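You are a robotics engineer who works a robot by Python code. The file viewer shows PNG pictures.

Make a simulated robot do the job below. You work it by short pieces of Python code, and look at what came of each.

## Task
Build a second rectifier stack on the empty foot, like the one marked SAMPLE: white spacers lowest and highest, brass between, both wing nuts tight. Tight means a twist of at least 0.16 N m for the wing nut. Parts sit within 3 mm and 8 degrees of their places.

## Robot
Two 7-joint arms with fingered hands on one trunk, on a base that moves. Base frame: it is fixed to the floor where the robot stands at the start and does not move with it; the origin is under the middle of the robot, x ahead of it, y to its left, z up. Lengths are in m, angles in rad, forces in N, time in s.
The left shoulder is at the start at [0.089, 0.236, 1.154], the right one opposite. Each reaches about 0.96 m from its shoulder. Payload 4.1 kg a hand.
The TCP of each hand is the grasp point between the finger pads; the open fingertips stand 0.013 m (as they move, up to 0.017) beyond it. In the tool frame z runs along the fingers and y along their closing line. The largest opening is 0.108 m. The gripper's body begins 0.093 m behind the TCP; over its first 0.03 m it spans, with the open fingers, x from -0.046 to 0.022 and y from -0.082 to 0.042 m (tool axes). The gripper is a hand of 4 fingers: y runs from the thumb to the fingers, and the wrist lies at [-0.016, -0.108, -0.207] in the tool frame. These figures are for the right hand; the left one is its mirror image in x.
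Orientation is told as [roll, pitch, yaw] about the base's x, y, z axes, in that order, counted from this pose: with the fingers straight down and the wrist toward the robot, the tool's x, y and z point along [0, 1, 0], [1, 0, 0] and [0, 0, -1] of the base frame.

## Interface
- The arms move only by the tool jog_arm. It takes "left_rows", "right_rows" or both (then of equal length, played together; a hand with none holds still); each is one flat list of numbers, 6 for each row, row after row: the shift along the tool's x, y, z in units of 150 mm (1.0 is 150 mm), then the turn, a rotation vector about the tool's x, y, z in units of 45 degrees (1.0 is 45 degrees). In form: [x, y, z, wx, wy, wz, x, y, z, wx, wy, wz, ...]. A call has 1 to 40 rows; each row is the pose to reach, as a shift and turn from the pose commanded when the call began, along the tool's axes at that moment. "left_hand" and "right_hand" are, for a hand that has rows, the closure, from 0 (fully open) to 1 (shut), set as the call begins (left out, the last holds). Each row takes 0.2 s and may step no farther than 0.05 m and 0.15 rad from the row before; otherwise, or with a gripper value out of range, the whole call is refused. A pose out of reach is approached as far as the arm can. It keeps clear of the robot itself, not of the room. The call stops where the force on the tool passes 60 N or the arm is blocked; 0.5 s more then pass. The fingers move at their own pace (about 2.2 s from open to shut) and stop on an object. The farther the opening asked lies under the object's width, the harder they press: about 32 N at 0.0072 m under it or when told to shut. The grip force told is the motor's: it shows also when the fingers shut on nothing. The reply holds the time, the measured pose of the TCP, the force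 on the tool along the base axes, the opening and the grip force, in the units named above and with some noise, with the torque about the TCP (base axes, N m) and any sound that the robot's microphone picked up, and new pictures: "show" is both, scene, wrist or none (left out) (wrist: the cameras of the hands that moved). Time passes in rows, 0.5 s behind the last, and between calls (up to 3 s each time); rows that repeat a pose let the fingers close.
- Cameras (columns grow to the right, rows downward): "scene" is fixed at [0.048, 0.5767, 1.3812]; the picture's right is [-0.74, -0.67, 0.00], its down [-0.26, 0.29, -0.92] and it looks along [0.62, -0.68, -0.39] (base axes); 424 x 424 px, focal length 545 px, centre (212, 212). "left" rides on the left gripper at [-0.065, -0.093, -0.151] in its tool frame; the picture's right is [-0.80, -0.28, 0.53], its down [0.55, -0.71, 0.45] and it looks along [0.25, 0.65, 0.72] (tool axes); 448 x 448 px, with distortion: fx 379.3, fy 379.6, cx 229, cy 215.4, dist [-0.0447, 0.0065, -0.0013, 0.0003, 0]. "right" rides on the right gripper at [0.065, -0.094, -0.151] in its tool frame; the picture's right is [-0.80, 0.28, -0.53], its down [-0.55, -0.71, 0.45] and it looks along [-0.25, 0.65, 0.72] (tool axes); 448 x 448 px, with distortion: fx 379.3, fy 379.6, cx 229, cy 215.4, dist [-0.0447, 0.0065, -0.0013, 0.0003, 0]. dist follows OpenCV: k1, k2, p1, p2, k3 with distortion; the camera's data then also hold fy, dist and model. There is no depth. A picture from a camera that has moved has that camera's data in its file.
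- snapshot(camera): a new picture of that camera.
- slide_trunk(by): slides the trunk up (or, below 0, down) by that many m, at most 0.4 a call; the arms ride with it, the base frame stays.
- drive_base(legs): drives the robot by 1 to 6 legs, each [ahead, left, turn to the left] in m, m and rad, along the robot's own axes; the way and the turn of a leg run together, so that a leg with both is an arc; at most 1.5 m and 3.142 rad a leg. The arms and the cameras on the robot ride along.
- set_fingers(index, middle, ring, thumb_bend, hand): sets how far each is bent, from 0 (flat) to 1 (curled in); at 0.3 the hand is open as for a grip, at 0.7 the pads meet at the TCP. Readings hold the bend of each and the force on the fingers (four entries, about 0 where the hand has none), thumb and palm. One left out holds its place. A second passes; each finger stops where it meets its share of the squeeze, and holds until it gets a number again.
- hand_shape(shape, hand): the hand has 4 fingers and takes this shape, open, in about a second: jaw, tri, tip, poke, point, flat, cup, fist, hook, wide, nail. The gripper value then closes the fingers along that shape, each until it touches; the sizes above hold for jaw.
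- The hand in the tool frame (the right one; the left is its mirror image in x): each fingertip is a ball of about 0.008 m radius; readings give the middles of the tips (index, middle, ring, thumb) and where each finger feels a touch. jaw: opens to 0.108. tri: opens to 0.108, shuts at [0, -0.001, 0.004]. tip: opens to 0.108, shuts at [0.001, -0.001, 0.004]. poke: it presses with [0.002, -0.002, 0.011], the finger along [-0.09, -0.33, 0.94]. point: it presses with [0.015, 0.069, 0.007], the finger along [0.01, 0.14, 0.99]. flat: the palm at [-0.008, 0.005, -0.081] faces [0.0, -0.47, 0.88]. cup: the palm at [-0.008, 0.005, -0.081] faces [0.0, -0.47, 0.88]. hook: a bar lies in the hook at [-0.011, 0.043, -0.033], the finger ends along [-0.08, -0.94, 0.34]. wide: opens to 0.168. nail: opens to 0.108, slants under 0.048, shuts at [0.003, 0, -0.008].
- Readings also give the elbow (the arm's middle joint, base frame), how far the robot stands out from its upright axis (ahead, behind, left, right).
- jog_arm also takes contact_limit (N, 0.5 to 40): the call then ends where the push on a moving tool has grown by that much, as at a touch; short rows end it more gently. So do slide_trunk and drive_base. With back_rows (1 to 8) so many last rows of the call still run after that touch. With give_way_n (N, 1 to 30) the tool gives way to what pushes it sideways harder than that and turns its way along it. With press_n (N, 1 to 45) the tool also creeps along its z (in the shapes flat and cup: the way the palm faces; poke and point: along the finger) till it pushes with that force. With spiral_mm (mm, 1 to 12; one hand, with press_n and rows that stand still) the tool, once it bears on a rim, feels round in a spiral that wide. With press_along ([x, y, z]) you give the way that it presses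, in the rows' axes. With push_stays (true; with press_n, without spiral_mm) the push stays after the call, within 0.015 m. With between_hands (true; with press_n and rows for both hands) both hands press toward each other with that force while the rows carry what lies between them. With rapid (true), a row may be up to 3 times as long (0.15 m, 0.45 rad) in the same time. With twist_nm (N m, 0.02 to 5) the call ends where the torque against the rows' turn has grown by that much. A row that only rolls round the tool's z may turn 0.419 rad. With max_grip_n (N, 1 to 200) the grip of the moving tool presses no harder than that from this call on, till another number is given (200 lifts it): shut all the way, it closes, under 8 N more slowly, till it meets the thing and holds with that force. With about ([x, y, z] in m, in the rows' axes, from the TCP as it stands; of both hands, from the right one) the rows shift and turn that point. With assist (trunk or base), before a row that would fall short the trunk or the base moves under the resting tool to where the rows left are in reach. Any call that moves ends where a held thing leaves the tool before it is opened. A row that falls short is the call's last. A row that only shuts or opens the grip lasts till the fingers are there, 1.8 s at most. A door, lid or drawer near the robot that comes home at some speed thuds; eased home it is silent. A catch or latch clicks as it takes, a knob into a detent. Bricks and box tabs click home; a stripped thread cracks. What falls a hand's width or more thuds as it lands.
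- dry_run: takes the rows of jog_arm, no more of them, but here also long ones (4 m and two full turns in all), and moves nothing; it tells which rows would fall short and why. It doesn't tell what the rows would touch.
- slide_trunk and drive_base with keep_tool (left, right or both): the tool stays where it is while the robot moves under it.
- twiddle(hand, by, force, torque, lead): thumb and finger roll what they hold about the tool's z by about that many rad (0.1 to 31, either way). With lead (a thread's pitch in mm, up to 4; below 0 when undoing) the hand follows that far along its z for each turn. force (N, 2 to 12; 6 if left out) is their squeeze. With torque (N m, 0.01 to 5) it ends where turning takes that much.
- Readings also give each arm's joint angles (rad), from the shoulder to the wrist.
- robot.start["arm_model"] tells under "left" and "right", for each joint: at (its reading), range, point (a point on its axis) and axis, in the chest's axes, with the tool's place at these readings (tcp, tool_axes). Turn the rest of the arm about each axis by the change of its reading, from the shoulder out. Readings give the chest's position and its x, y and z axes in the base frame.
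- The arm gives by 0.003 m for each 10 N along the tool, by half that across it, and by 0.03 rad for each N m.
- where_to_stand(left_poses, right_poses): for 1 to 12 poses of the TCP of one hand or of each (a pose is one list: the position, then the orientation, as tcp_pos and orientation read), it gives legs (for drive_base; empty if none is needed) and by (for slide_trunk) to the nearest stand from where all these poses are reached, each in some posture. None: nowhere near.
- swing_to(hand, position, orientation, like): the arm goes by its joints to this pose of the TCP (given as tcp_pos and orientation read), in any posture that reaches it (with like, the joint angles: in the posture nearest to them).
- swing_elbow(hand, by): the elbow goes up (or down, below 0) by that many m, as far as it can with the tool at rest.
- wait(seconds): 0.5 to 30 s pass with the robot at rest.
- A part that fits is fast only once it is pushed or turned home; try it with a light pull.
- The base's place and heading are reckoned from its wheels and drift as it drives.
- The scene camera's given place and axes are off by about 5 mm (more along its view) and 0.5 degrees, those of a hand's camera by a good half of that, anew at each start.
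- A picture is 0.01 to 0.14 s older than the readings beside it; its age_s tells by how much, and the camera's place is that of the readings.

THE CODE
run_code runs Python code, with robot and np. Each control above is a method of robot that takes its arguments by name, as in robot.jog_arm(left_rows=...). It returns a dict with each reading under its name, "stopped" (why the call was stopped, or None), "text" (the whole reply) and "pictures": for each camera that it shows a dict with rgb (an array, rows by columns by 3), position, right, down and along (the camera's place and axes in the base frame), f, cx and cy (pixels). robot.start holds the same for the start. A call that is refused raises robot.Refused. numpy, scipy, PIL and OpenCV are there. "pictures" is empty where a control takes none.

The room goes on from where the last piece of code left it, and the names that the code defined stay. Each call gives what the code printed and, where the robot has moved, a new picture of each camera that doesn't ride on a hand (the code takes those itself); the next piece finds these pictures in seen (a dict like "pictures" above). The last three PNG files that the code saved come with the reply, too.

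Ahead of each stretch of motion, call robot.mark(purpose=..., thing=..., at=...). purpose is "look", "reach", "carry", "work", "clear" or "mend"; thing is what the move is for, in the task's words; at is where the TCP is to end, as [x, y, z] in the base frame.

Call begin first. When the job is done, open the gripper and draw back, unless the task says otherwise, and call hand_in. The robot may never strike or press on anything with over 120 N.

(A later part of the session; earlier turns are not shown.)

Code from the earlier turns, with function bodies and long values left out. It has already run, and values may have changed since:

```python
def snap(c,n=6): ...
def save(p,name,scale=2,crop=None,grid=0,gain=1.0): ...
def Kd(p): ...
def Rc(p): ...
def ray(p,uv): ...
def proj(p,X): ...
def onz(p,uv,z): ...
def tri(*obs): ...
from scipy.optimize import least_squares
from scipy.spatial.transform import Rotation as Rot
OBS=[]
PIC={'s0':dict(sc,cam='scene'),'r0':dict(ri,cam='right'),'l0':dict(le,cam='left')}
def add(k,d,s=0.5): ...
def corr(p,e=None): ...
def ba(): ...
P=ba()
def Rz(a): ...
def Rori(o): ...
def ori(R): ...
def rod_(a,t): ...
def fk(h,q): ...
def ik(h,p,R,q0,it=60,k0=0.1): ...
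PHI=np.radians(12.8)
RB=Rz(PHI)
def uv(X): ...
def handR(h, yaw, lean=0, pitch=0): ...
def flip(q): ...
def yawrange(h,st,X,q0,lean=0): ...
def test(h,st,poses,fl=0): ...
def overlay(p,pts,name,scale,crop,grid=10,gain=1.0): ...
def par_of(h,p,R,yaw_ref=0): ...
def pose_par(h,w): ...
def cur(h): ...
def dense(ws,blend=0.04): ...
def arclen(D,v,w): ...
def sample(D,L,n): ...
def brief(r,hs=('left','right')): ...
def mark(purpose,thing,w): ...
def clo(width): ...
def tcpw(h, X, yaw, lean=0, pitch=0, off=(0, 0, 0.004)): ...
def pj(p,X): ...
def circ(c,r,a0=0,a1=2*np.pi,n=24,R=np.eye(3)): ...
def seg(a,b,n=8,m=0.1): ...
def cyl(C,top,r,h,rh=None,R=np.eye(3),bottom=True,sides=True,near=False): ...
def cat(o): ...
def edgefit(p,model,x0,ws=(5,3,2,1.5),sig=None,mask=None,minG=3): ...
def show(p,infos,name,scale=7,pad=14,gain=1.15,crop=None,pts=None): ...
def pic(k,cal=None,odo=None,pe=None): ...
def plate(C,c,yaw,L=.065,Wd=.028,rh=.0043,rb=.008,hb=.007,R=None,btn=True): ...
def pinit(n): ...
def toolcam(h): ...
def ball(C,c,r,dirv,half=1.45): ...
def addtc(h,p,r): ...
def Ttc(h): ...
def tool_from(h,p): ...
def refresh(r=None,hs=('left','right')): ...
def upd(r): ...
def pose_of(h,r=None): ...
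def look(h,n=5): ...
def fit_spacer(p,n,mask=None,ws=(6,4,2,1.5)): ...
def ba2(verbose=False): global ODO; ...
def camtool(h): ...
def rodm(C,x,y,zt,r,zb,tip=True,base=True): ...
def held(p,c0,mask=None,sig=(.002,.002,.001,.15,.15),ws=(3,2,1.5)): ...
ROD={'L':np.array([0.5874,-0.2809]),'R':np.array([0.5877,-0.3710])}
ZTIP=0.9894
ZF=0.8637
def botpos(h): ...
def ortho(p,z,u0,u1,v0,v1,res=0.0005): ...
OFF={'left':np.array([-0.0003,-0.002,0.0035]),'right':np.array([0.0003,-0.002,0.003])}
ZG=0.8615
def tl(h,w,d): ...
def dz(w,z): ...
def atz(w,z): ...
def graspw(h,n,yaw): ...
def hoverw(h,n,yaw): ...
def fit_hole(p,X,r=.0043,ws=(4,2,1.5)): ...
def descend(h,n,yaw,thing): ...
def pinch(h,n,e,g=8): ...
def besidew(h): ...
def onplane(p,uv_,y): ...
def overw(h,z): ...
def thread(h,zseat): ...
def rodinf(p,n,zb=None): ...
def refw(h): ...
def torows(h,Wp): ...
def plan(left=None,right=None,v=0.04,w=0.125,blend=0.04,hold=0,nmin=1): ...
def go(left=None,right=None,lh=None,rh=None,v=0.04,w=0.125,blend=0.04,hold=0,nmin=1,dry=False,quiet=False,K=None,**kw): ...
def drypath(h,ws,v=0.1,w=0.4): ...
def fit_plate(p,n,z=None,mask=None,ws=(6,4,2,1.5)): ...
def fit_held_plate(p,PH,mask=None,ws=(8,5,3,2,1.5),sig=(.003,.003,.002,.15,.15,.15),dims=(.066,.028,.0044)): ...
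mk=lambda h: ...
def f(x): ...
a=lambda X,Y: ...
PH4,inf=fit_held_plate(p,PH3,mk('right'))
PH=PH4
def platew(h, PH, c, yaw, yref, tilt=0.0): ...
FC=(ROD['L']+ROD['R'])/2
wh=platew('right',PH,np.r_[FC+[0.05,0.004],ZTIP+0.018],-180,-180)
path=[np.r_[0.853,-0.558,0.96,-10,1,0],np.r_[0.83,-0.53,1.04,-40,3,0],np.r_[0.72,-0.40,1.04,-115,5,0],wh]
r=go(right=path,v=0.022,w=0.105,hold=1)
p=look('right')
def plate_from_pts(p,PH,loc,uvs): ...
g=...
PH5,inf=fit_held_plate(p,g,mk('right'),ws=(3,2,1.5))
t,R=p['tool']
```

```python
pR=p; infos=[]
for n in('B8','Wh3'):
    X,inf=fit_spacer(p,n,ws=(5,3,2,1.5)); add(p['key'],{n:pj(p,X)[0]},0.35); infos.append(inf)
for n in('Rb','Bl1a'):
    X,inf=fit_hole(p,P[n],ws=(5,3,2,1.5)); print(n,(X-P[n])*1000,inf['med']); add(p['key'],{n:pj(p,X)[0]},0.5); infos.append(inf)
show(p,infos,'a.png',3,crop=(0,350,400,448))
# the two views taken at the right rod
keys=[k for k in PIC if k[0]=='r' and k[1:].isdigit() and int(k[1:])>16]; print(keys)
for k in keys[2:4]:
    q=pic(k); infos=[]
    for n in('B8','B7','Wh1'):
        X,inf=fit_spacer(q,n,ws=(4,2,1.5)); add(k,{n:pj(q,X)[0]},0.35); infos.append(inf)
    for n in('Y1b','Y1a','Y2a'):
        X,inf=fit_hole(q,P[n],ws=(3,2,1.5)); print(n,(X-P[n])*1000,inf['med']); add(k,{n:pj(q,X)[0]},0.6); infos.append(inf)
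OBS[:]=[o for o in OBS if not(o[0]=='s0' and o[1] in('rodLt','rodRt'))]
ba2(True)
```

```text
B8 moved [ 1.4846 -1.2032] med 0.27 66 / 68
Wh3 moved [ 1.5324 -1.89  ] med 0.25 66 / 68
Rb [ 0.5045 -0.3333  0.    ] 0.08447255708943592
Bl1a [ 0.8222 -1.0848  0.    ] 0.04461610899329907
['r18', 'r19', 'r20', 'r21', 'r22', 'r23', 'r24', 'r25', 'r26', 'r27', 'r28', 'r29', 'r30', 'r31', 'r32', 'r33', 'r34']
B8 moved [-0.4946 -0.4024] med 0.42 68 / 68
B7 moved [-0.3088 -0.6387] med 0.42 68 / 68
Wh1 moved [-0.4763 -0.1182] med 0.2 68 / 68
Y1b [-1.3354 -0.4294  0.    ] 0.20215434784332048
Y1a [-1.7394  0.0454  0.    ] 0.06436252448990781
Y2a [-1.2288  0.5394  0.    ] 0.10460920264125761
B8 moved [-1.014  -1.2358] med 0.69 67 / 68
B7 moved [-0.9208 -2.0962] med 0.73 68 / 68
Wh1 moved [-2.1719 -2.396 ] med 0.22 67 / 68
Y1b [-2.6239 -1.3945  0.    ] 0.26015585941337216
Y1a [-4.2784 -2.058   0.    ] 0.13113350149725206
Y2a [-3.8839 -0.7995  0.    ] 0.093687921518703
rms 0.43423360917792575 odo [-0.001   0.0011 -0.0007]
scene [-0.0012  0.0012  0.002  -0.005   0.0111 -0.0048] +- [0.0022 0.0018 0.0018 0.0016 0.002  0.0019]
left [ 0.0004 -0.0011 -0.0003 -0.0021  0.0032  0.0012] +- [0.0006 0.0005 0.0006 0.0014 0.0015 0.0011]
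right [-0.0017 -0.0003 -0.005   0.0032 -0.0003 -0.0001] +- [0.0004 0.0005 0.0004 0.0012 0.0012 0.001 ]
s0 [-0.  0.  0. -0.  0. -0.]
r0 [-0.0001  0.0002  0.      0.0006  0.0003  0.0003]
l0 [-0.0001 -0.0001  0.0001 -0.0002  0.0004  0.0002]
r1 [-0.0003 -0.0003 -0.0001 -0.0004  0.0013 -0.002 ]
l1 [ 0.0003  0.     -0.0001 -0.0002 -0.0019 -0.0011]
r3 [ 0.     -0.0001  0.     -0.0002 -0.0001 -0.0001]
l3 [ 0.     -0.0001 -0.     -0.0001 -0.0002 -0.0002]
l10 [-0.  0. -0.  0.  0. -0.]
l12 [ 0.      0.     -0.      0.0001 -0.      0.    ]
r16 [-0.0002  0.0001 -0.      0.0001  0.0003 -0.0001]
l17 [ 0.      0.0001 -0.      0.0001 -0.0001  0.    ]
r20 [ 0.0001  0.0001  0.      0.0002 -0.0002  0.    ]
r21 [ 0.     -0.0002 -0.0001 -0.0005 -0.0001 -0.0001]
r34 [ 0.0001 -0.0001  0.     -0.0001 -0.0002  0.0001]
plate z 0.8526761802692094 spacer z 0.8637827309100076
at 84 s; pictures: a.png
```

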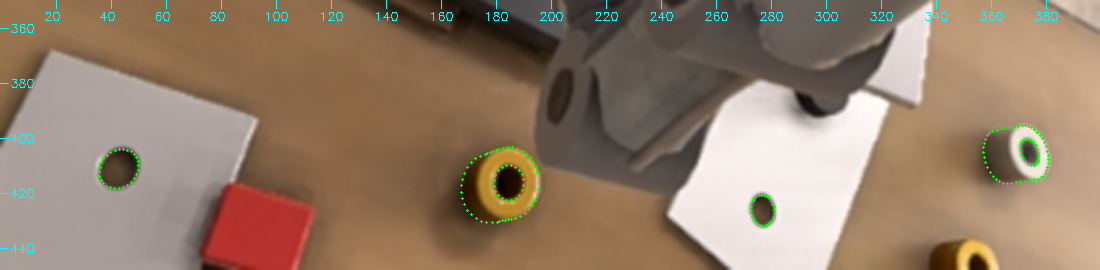

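```python
RS=0.0088
def rodm(C,x,y,zt,r,zb,tip=True,base=True,ztopside=0.016):
    # zt: flat top; 1 mm chamfer
    top=np.array([x,y,zt]); d=C-top; a=np.arctan2(d[1],d[0]); b=np.arccos(r/np.hypot(d[0],d[1])); o=[]
    for s in(-1,1):
        e=np.array([np.cos(a+s*b),np.sin(a+s*b),0])*r; o.append(seg(top+e-[0,0,ztopside],np.r_[x,y,zb]+e,24,.03)); o.append(seg(top+e-[0,0,.002],top+e-[0,0,.011],5))
    if base: o.append(circ(np.array([x,y,zb]),r,a-1.2,a+1.2,10))
    if tip: o.append(circ(top-[0,0,.0005],r-.0003,a+np.pi-1.2,a+np.pi+1.2,14))
    return o
print([k for k in PIC if k[0]=='l'])
for k,n,zb,base,m in (('l12','L',ZF,1,None),('l12','R',ZF,1,None),('l15','L',ZF+.04,0,None),('l15','R',ZF,1,None),('r20','R',ZF,1,None),('r20','L',ZF+.02,0,None),('r21','R',ZF+.04,0,None),('r21','L',ZF+.02,0,None),('r34','R',.975,0,lambda u,X:u[:,1]<208)):
    q=pic(k); x,inf=edgefit(q,lambda x:rodm(q['position'],x[0],x[1],x[2],.0038,zb,base=bool(base)),np.r_[(RB@np.r_[ROD[n],0])[:2],.987],ws=(3,2,1.5),sig=np.array([.003,.003,.0005]),mask=m); print(k,n,uv(x),round(inf['med'],2),inf['n'])
p=pic('r34'); p['key']='r34'; p['tool']=pR['tool']
PH5,inf=fit_held_plate(p,PH5,mk('right'),ws=(3,2,1.5)); print(PH5['c'])
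```

```text
['l0', 'l1', 'l3', 'l10', 'l11', 'l12', 'l13', 'l14', 'l15', 'l17']
l12 L [ 0.5881 -0.2809  0.9869] 0.14 75
l12 R [ 0.5878 -0.3711  0.9875] 0.2 82
l15 L [ 0.5895 -0.2826  0.9856] 0.18 72
l15 R [ 0.5875 -0.3716  0.987 ] 0.19 66
r20 R [ 0.588  -0.3705  0.9873] 0.17 82
r20 L [ 0.6036 -0.2622  0.9597] 0.17 69
r21 R [ 0.5896 -0.3703  0.9869] 0.13 72
r21 L [ 0.5921 -0.2766  0.987 ] 0.17 58
r34 R [ 0.6047 -0.3713  1.0073] 0.04 69
plate shift [-0.3642  0.0033  1.0503] rot [-0.134  -0.0289 -0.0651] normal [ 0.0335 -0.2434  0.9694] med 0.17 42
[ 0.003  -0.0004  0.0027]
at 84 s; pictures: none, as the robot has not moved
```

```python
q=pic('r34'); x,inf=edgefit(q,lambda x:rodm(q['position'],x[0],x[1],.987,.0038,.975,base=False)[1::2]+rodm(q['position'],x[0],x[1],.987,.0038,.975,base=False)[-1:],(RB@np.r_[ROD['R'],0])[:2],ws=(3,2,1.5),mask=lambda u,X:u[:,1]<208); print(uv(np.r_[x,.987]))
ZTIP=0.987; ROD={'L':np.array([0.5882,-0.2808]),'R':np.array([0.5880,-0.3708])}; FC=(ROD['L']+ROD['R'])/2
PH=PH5
def holes(h,PH):
    t,R=pose_of(h); H=[uv(t+R@(PH['c']+PH['R']@np.array([0,s*.045,0]))) for s in(1,-1)]; H.sort(key=lambda a:-a[1])
    return [((a-np.r_[ROD[n],ZTIP])*1000).round(1) for a,n in zip(H,'LR')]
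w1=platew('right',PH,np.r_[FC+[0.04,0.002],ZTIP+0.02],-180,-180,-4); w2=platew('right',PH,np.r_[FC,ZTIP+0.013],-180,-180); print(w1,w2)
r=go(right=[w1,w2],v=0.009,w=0.05,hold=1); print(r['right_finger forces'],r.get('right_touch'))
p=look('right'); PH6,inf=fit_held_plate(p,PH,mk('right'),ws=(5,3,2,1.5)); print(PH6['c'],holes('right',PH6))
show(p,[inf,rodinf(p,'R')],'a.png',3.6,crop=(55,170,355,420))
```

```text
[ 0.5876 -0.3716  0.987 ]
[   0.6276   -0.3202    1.0087 -179.7891   15.6881   -1.6303] [   0.5876   -0.3221    1.0015 -179.7843   19.6881   -1.6147]
t 86.9 stopped None
  right [   0.5862   -0.3226    1.0001 -180.0224   19.4708   -1.6294] F [-0.1, -0.3, -0.1] T [0.01, 0.0, 0.03] w 0.0501 g 7.9 q [1.932, 0.393, -2.155, 1.302, -0.557, 1.576, 0.911]
[5.9, 0.0, 0.1, 0.0, 5.9, 0.0] [[-0.0053, 0.0288, 0.0006], None, None, [-0.0072, -0.0269, 0.0005]]
plate shift [ 0.1688 -0.1738 -0.883 ] rot [-4.9532 -0.1839 -0.0578] normal [ 0.0026 -0.0901  0.9959] med 0.21 42
[ 0.0029 -0.0005  0.0036] [array([-1.2, -0.9, 14.8]), array([-1.4, -0.6,  6.7])]
at 87 s; pictures: scene, a.png
```

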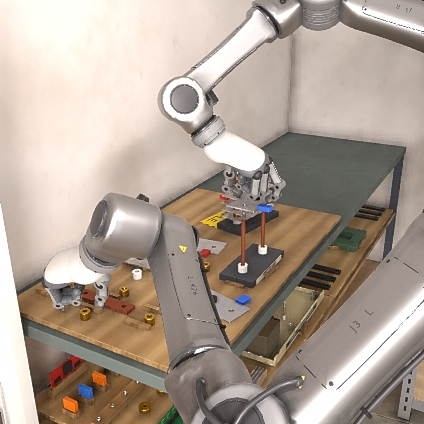

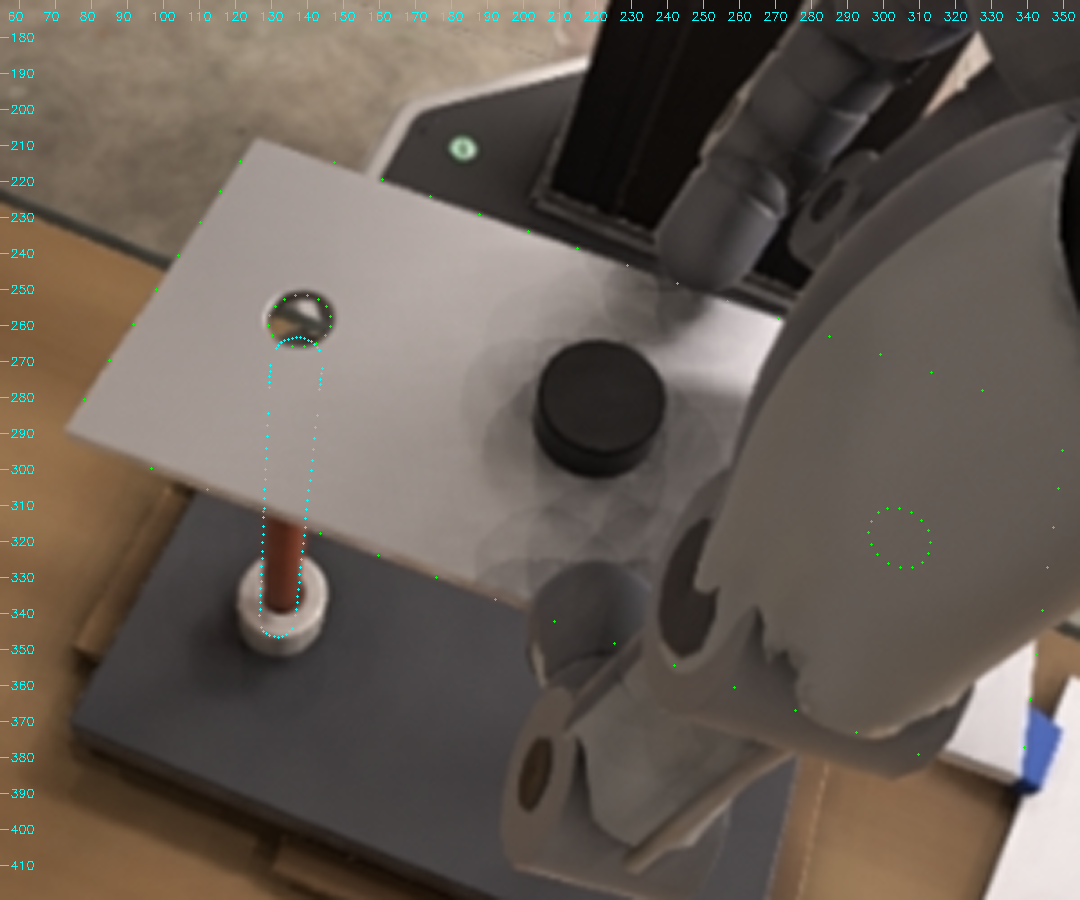

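```python
PH=PH6
w=platew('right',PH,np.r_[FC+[0.0003,0.0002],ZTIP+0.0055],-180,-180,1.0); print(w)
r=go(right=[w],v=0.004,w=0.035,hold=1); print(r['right_finger forces'],r.get('right_touch'))
p=look('right'); PH6,inf=fit_held_plate(p,PH,mk('right'),ws=(4,2,1.5)); print(PH6['c'],holes('right',PH6))
def rodinf(p,n,zb=None): return dict(u=pj(p,cat(rodm(p['position'],*(RB@np.r_[ROD[n],ZTIP]),.0038,zb or ZF))[0]),col=(0,255,255))
show(p,[inf,rodinf(p,'R')],'a.png',8,crop=(85,225,195,365))
```

```text
[   0.5878   -0.3215    0.9945 -179.7923   25.6419   -1.7895]
t 88.5 stopped None
  right [   0.5873   -0.3222    0.9957 -180.0887   25.5306   -1.9677] F [-0.4, -1.2, 0.2] T [0.01, -0.01, 0.01] w 0.0502 g 8.3 q [1.934, 0.323, -2.19, 1.248, -0.562, 1.628, 0.955]
[5.8, 0.1, 0.1, 0.1, 5.7, 0.0] [[-0.0053, 0.0292, 0.0011], None, None, [-0.0066, -0.0274, 0.0014]]
plate shift [ 0.0796  0.4842 -0.1261] rot [ 0.4182  0.4538 -0.2765] normal [-0.0106  0.0229  0.9997] med 0.3 42
[ 0.0024 -0.0007  0.0035] [array([ 0.3, -0.1,  5.6]), array([-0.3, -0.1,  7.6])]
at 89 s; pictures: scene, a.png
```

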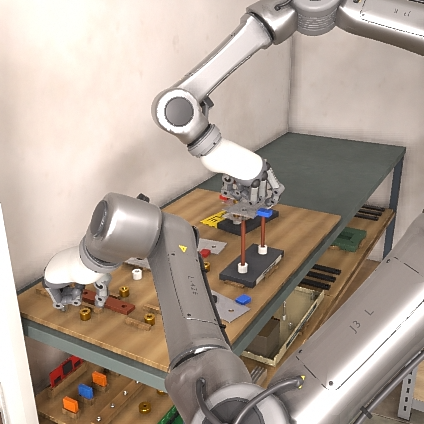

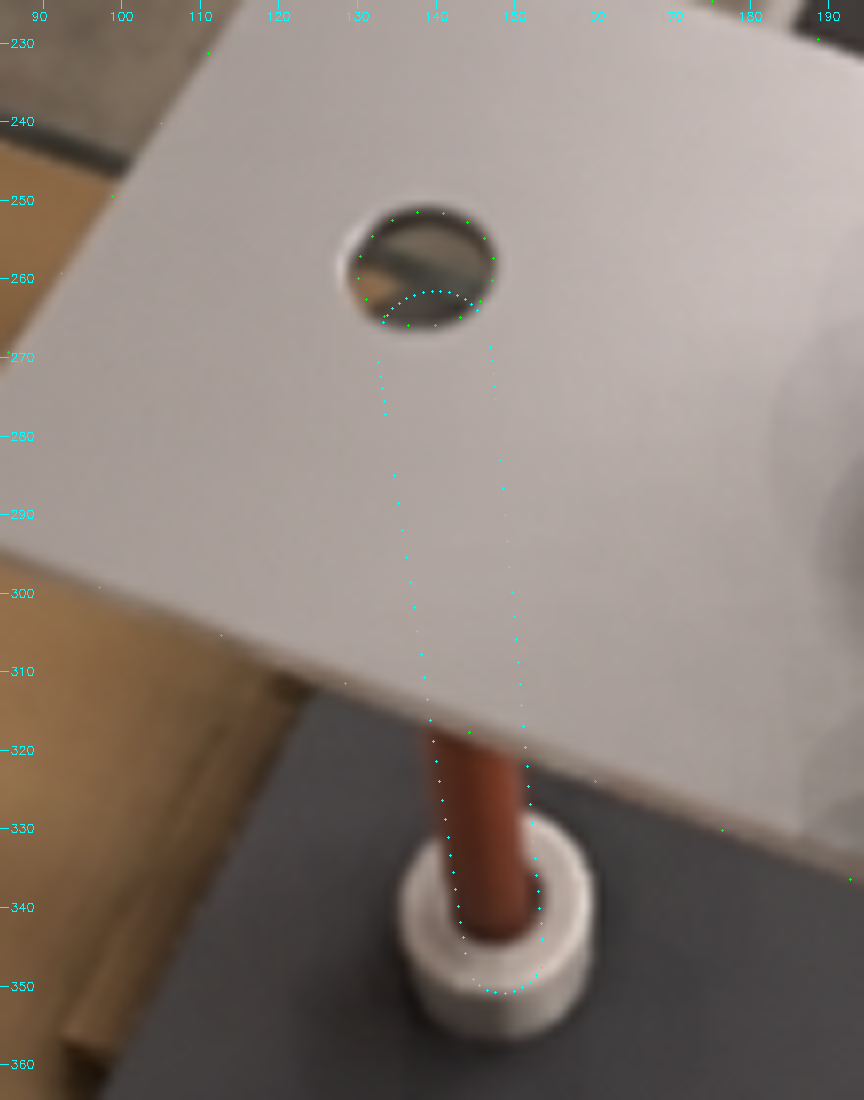

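```python
PH=PH6
w=dz(refw('right'),-0.019); w[1]-=0.0002
r=go(right=[w],v=0.003,contact_limit=2.5); print(r['right_finger forces'],r.get('right_touch'))
p=look('right'); PH6,inf=fit_held_plate(p,PH,mk('right'),ws=(5,3,2,1.5)); print(PH6['c'],holes('right',PH6))
show(p,[inf,rodinf(p,'R')],'a.png',3.6,crop=(55,170,355,420))
save(snap('scene',6),'b.png',11,(200,160,300,260))
```

```text
t 90.5 stopped None
  right [   0.5874   -0.323     0.9764 -180.1131   25.4579   -1.934 ] F [0.8, 0.1, -0.4] T [0.02, 0.02, -0.01] w 0.0502 g 8.3 q [1.902, 0.307, -2.197, 1.232, -0.572, 1.609, 0.953]
[5.4, 0.1, 0.0, 0.0, 5.5, 0.0] [[-0.005, 0.0271, 0.0019], None, None, [-0.0068, -0.0281, 0.0004]]
plate shift [ 0.3237 -0.9461 -0.012 ] rot [-3.3919 -0.8659  0.0528] normal [ 0.0045 -0.0377  0.9993] med 0.16 40
[ 0.0033 -0.0008  0.0039] [array([  0.5,  -1.9, -11. ]), array([ -0. ,  -1.9, -14.4])]
at 91 s; pictures: scene, a.png, b.png
```

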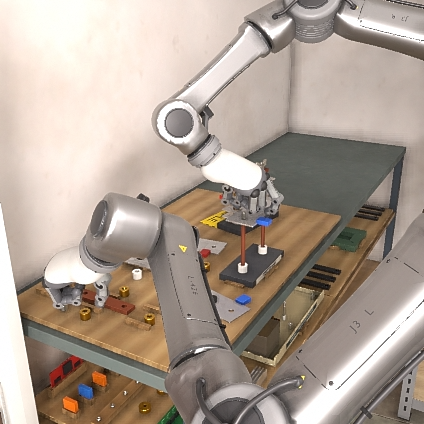

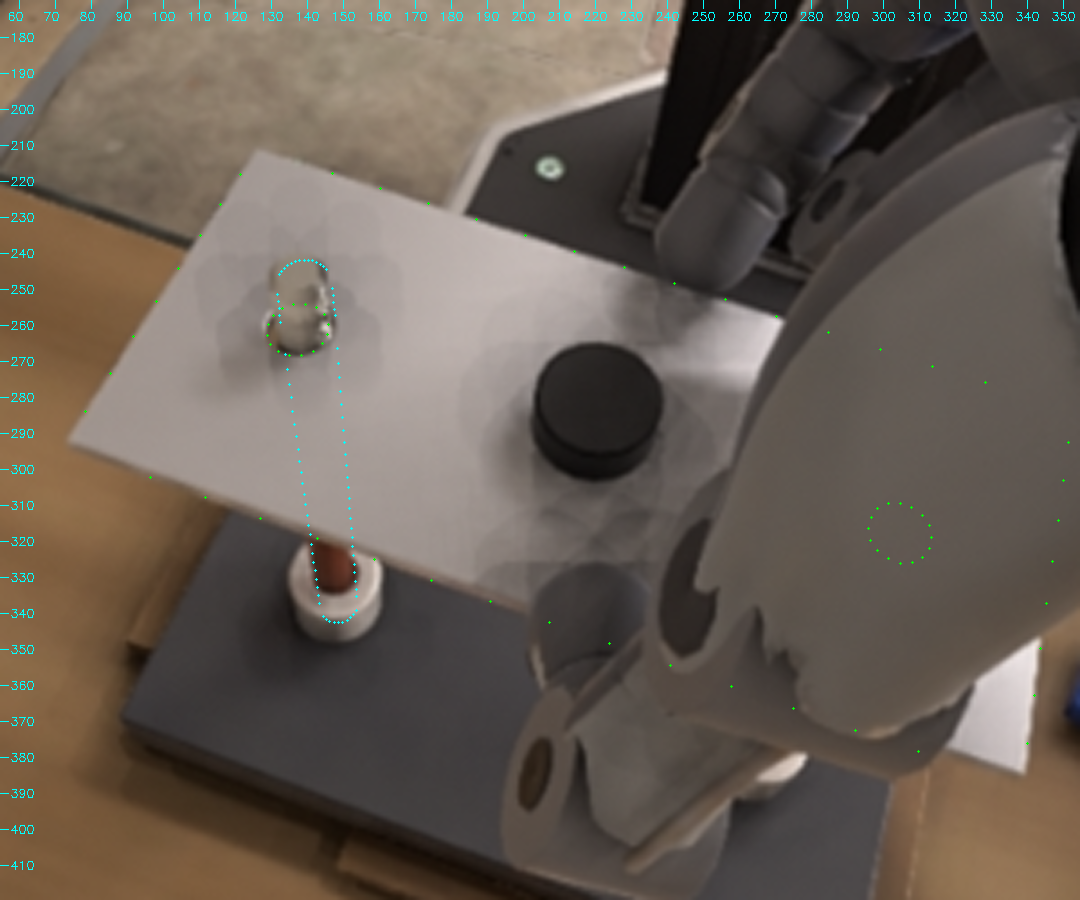

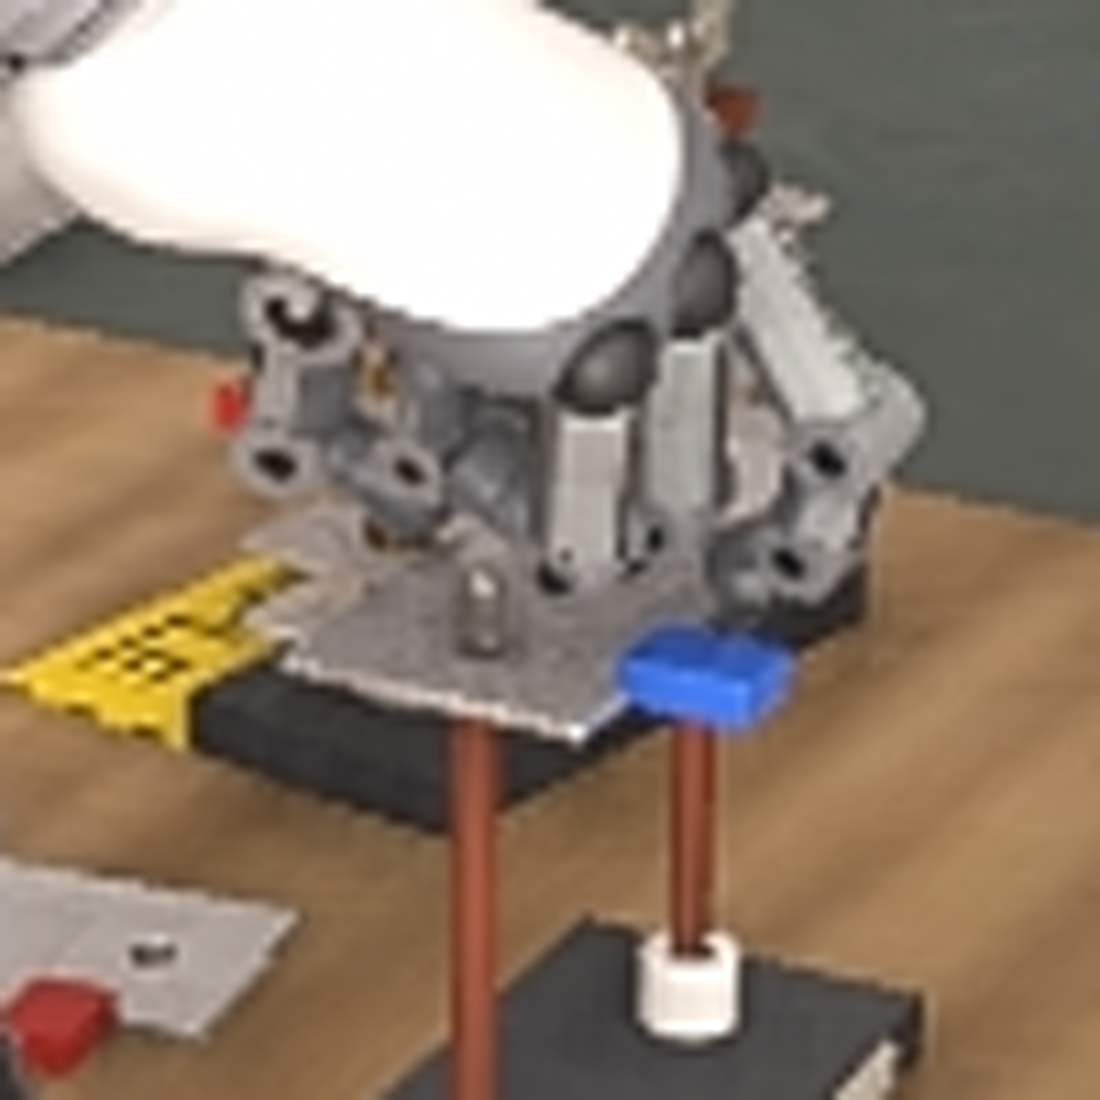

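```python
CL=np.array([-0.006,0,0.001]); t,R=pose_of('right'); q=uv(t+R@CL); print(q)
q[1]+=0.0008; w=cur('right')
ws=[tcpw('right',q-[0,0,0.014*s],-180.0,25.5+(-2-25.5)*s,-1.7,CL) for s in(0.25,0.5,0.75,1)]
r=go(right=ws,v=0.004,w=0.05,blend=0.01,contact_limit=3); print(r['right_finger forces'],r.get('right_touch'))
p=look('right'); t,R=p['tool']
g=dict(c=R.T@(RB@np.r_[FC,q[2]-0.015]-t),R=R.T@Rz(PHI+np.pi)@Rot.from_rotvec([-0.12,0,0]).as_matrix())
PH6,inf=fit_held_plate(p,g,mk('right'),ws=(8,5,3,2,1.5)); print(PH6['c'],holes('right',PH6))
show(p,[inf,rodinf(p,'R')],'a.png',3.6,crop=(55,150,355,420))
save(snap('scene',6),'b.png',11,(200,160,300,260))
```

```text
[ 0.5875 -0.318   0.973 ]
t 93.5 stopped None
  right [   0.5877   -0.322     0.9604 -179.745    -2.0599   -1.7157] F [-0.5, 2.1, -0.6] T [0.0, -0.02, -0.01] w 0.0502 g 7.9 q [1.801, 0.583, -2.059, 1.44, -0.571, 1.335, 0.712]
[5.2, 0.0, 0.0, 0.0, 5.4, 0.1] [[-0.0051, 0.0274, 0.0003], None, None, [-0.0077, -0.0272, 0.0005]]
plate shift [0.1561 0.6265 0.6402] rot [-1.7928  0.6029  0.4241] normal [-0.0104 -0.1507  0.9885] med 0.18 34
[ 0.0033 -0.0006  0.0017] [array([ -0.1,   0.1, -21.6]), array([  0.7,   1.1, -35.2])]
at 93 s; pictures: scene, a.png, b.png
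```

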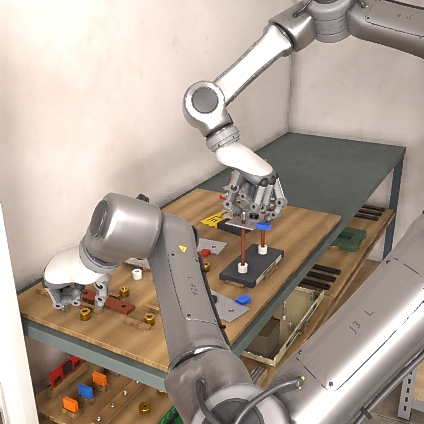

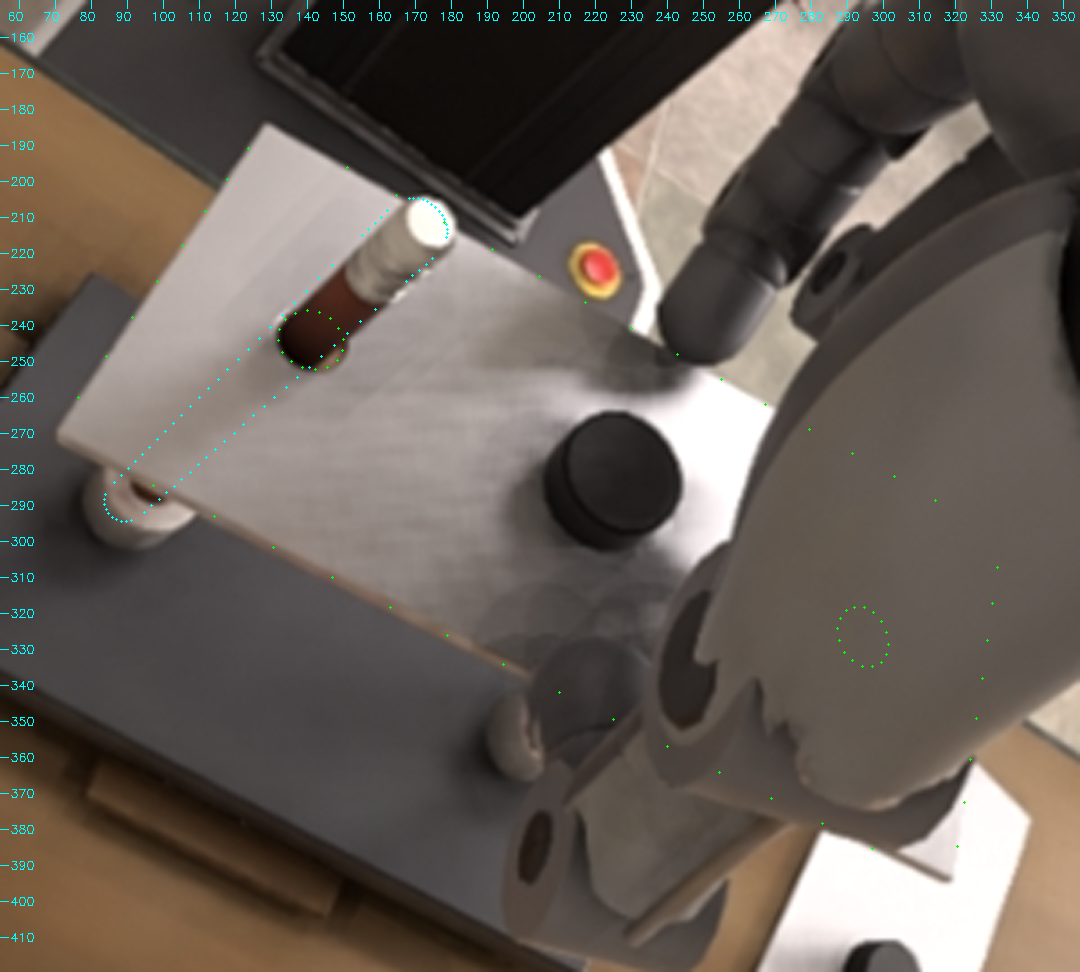

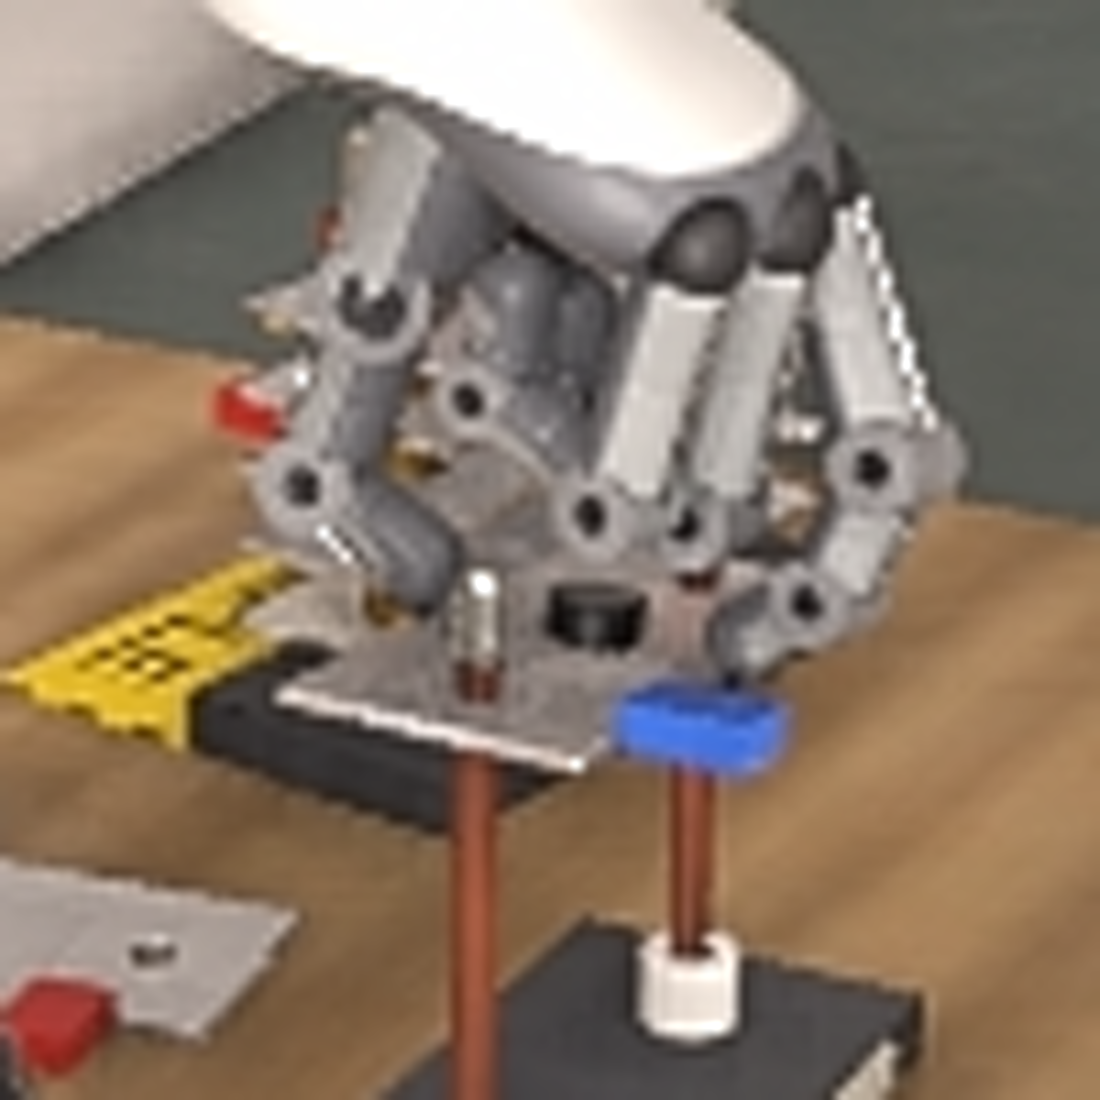

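```python
w=refw('right'); w[1]+=0.0006; w[2]=0.906
r=go(right=[w],v=0.004,contact_limit=3); print(r['right_finger forces'],r.get('right_touch'))
p=look('right'); PH7,inf=fit_held_plate(p,PH6,mk('right'),ws=(6,3,2,1.5)); print(PH7['c'],holes('right',PH7))
show(p,[inf,rodinf(p,'R')],'a.png',2.4,crop=(0,0,448,448))
save(snap('scene',6),'b.png',11,(200,180,300,280))
```

```text
t 97.1 stopped None
  right [   0.5879   -0.3235    0.9051 -179.8783   -1.8952   -1.6687] F [0.4, -1.0, -0.9] T [0.02, 0.01, 0.01] w 0.0499 g 7.5 q [1.716, 0.532, -2.079, 1.393, -0.606, 1.279, 0.693]
[5.5, 0.0, 0.1, 0.1, 5.6, 0.0] [[-0.005, 0.0274, 0.0004], None, None, [-0.0072, -0.0281, 0.0007]]
plate shift [1.0634 0.1197 1.2557] rot [ 2.4443 -0.1648  0.4492] normal [-0.0074 -0.1055  0.9944] med 0.17 38
[ 0.0034 -0.0017  0.0005] [array([  0.9,  -1.4, -77.7]), array([  2.3,  -0.9, -87.2])]
at 97 s; pictures: scene, a.png, b.png
```

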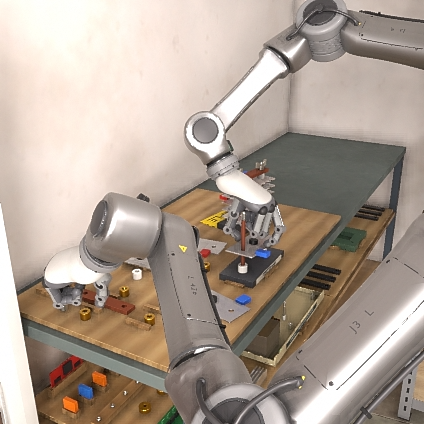

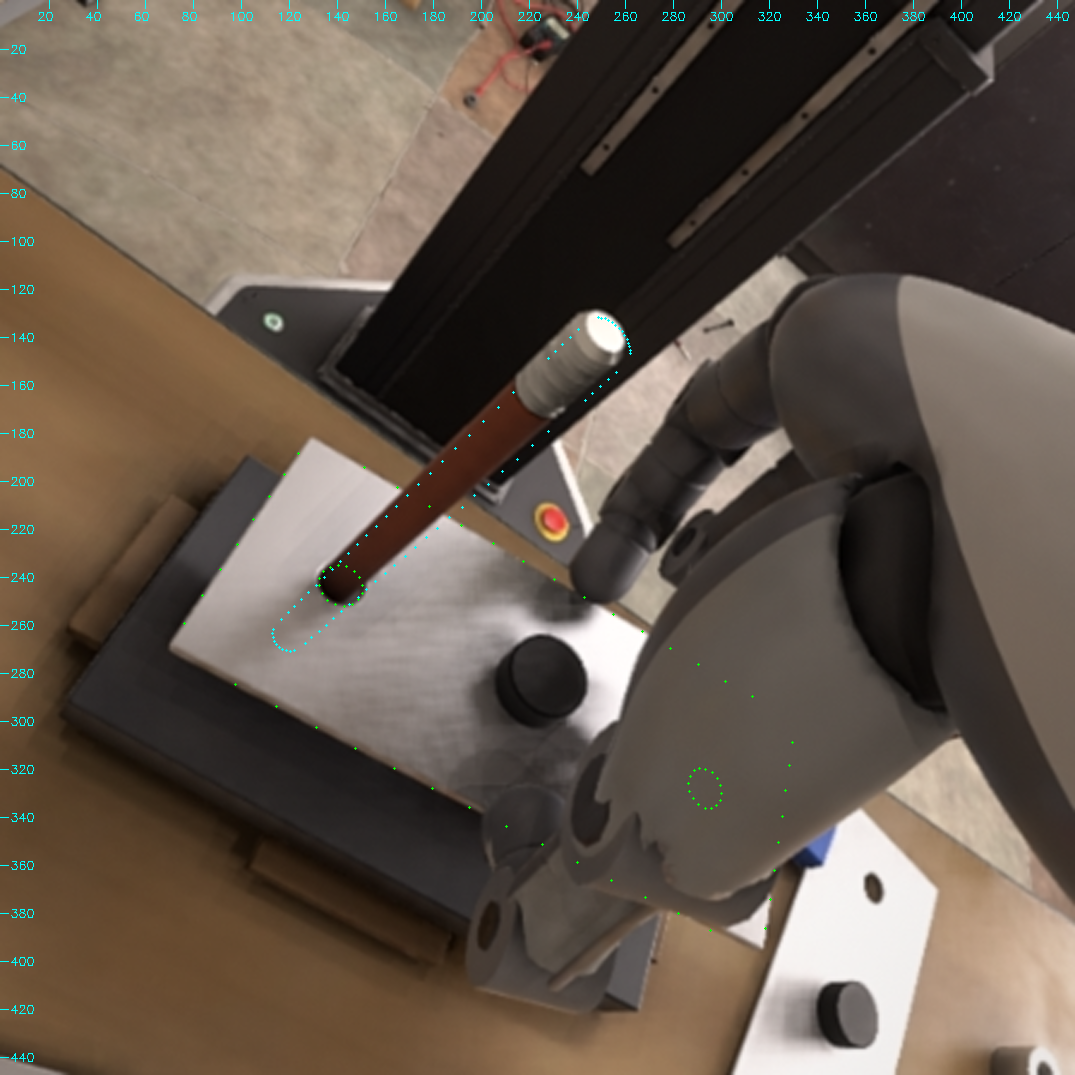

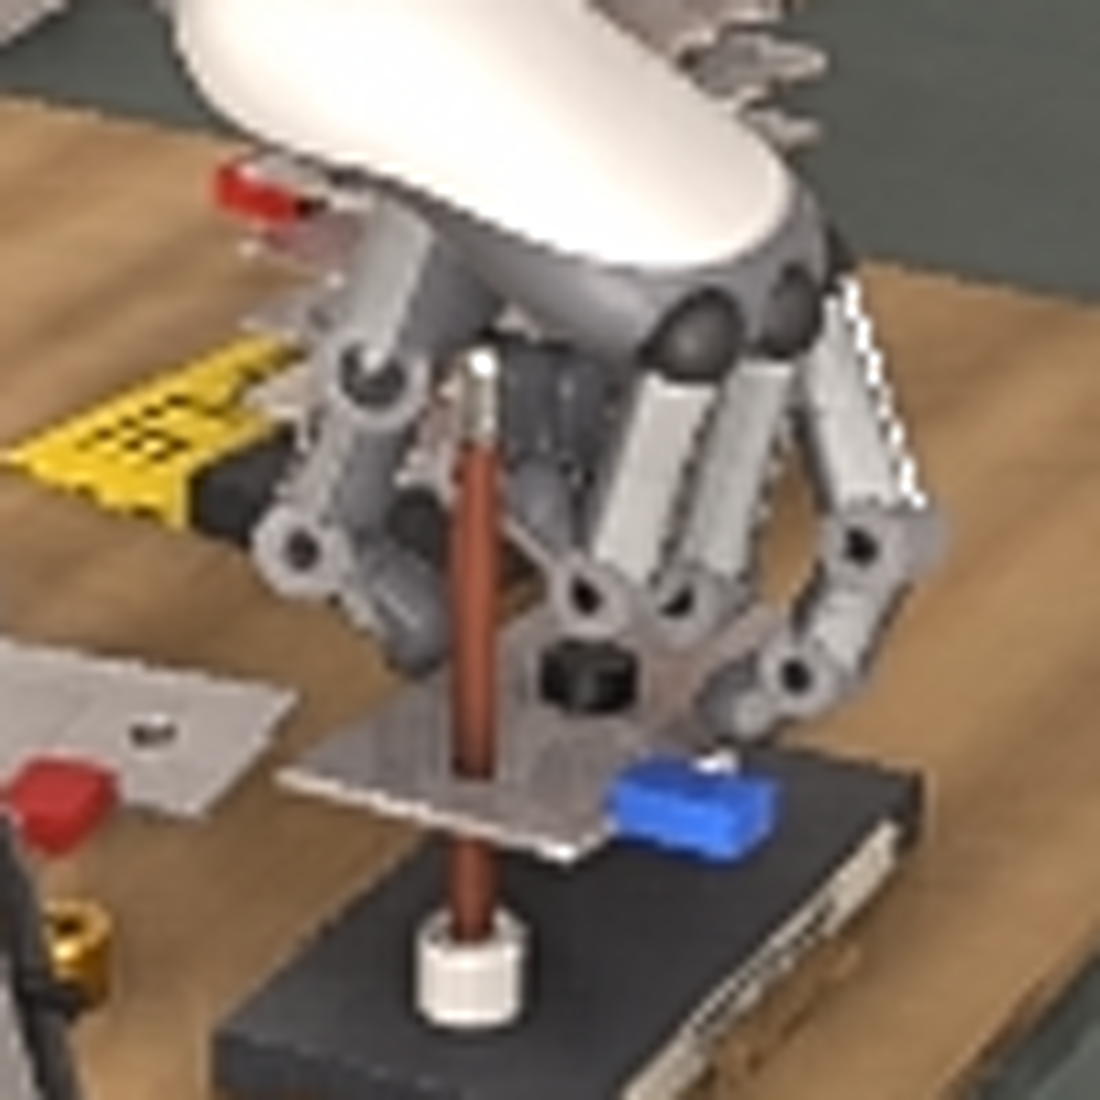

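```python
w0=refw('right')
mark('clear','blue plate',atz(w0,1.02))
r=go(right=[w0],rh=clo(0.064),hold=1); print([l for l in r['text'].split('\n') if 'sound' in l or 'hear' in l])
pl_=look('left'); X,inf=fit_spacer(pl_,'B4'); P['B4']=X
wl=graspw('left','B4',20)
r=go(right=[atz(w0,1.015)],left=[tl('left',wl,[0,0,-0.017]),wl],v=0.02,blend=0.008,hold=1)
t,R=pose_of('left'); e=uv(t+R@OFF['left'])-np.r_[uv(P['B4'])[:2],ZG]; print('pinch err',e*1000,r['left_finger forces'],r.get('left_touch'))
p=look('right'); 
def stackplate(p,z,ws=(4,2,1.5),mask=None):
    x,inf=edgefit(p,lambda x:plate(p['position'],x[:3],x[3],.066,.028,.0044,.0085,.0082),np.r_[RB@np.r_[FC,z],PHI],ws=ws,mask=mask,sig=np.array([.0003,.0003,.01,.01])); print('plate',uv(x[:3]),np.degrees(x[3]-PHI),inf['med'],inf['n']); return inf
inf=stackplate(p,0.880,mask=mk('right'))
show(p,[inf],'a.png',3,crop=(0,150,330,448))
pl_=look('left'); X,inf=fit_spacer(pl_,'B4'); show(pl_,[inf],'b.png',6,45)
```

```text
t 98.7 stopped None
  right [   0.5879   -0.3233    0.9055 -179.8718   -1.9127   -1.6861] F [-0.5, 0.0, -0.4] T [-0.02, 0.05, 0.0] w 0.0637 g 0.2 q [1.716, 0.532, -2.079, 1.393, -0.606, 1.279, 0.693]
[]
B4 moved [0.3138 0.0083] med 0.42 67 / 68
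t 101.2 stopped None
  left [ 0.7632 -0.0243  0.864  19.49   23.2182  0.2364] F [-0.2, -0.4, 1.5] T [-0.01, 0.09, 0.02] w 0.0244 g 0.0 q [0.449, 0.745, -0.536, 1.881, 0.449, -1.185, 1.272]
  right [   0.5869   -0.3216    1.0148 -179.8291   -2.0124   -1.6791] F [0.1, 0.1, 0.5] T [0.0, 0.01, -0.01] w 0.0637 g 0.2 q [1.876, 0.623, -2.028, 1.461, -0.536, 1.407, 0.74]
pinch err [ 0.2283 -0.3333 -0.6066] [0.0, 0.0, 0.0, 0.0, 1.6, 0.0] [None, None, None, [0.0069, -0.0243, 0.0122]]
plate [ 0.5883 -0.3259  0.8818] 1.2204559504877281 0.15343208068060804 115
B4 moved [-0.6662 -0.8216] med 0.29 63 / 68
at 101 s; pictures: scene, a.png, b.png
```

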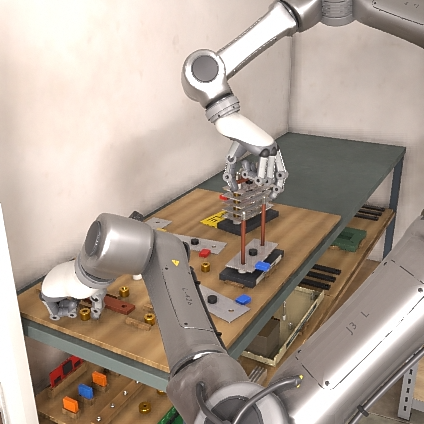

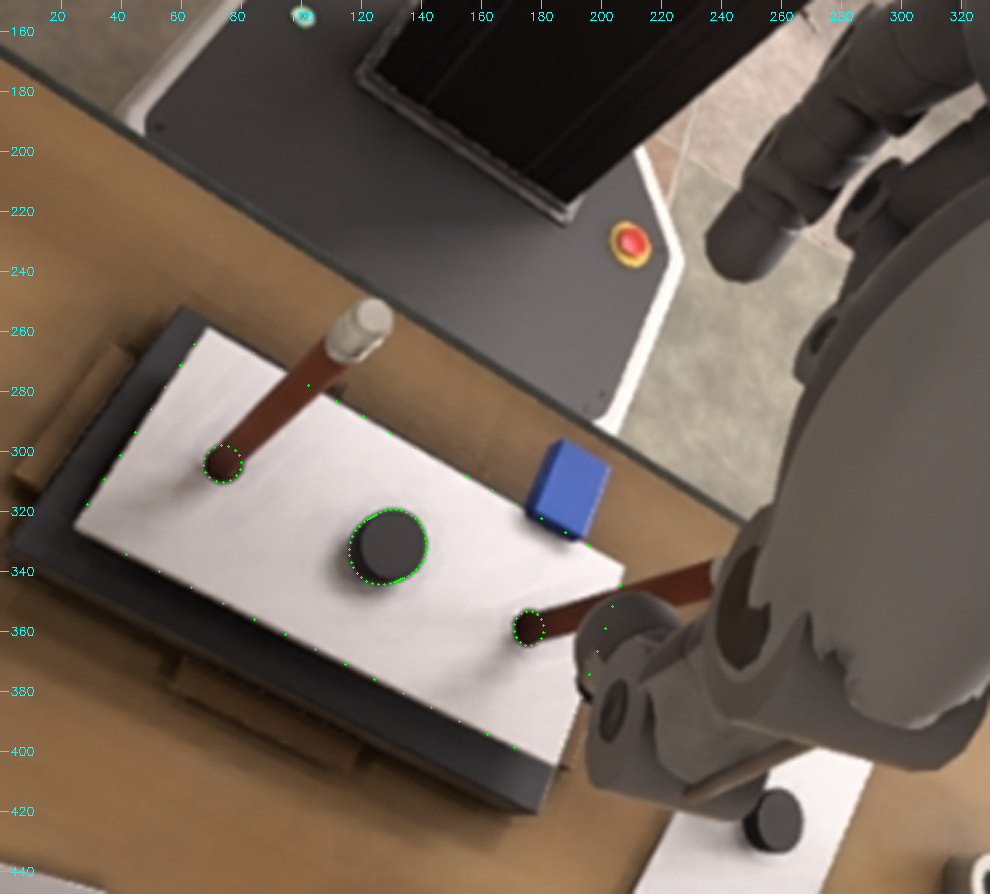

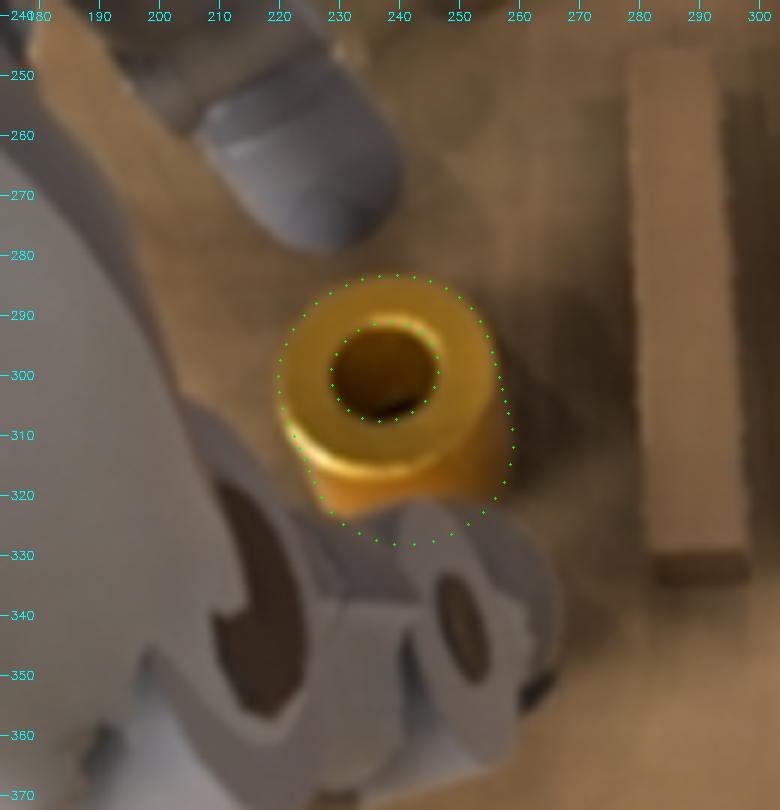

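```python
P['B4']=X; t,R=pose_of('left'); e=uv(t+R@OFF['left'])-np.r_[uv(P['B4'])[:2],ZG]
mark('reach','brass spacer',cur('left'))
p,inf=pinch('left','B4',e); show(p,[inf],'a.png',8,35,1.2)
for yw in(-175,-160):
    hv=hoverw('right','B8',yw); drypath('right',[atz(hv,1.02),hv,graspw('right','B8',yw)])
hv=hoverw('right','B8',50); drypath('right',[atz(hv,1.02),hv,graspw('right','B8',50)])
```

```text
t 102.3 stopped None
  left [ 0.7618 -0.0262  0.8631 19.479  23.1479  0.3699] F [0.4, 0.0, 0.2] T [-0.01, -0.02, 0.0] w 0.013 g 3.9 q [0.447, 0.744, -0.538, 1.885, 0.445, -1.187, 1.274]
[4.0, 0.0, 0.1, 0.1, 4.2, 0.1] [[-0.0006, 0.0067, 0.0045], None, None, [-0.001, -0.0105, 0.0032]]
B4 moved [-0.2078 -2.3176] med 0.4 44 / 68
in tool [-0.0023 -0.0025  0.    ]
5 right hand would fall short: row 4 (row 4: joint 3, 6 at its end (1 is at the shoulder); short by 0.011 m and 0.0 rad; another posture of the arm reaches the last pose; with assist the robot looks for a place from which the rows are in reach)
5 every row is in reach
14 every row is in reach
at 102 s; pictures: scene, a.png
```

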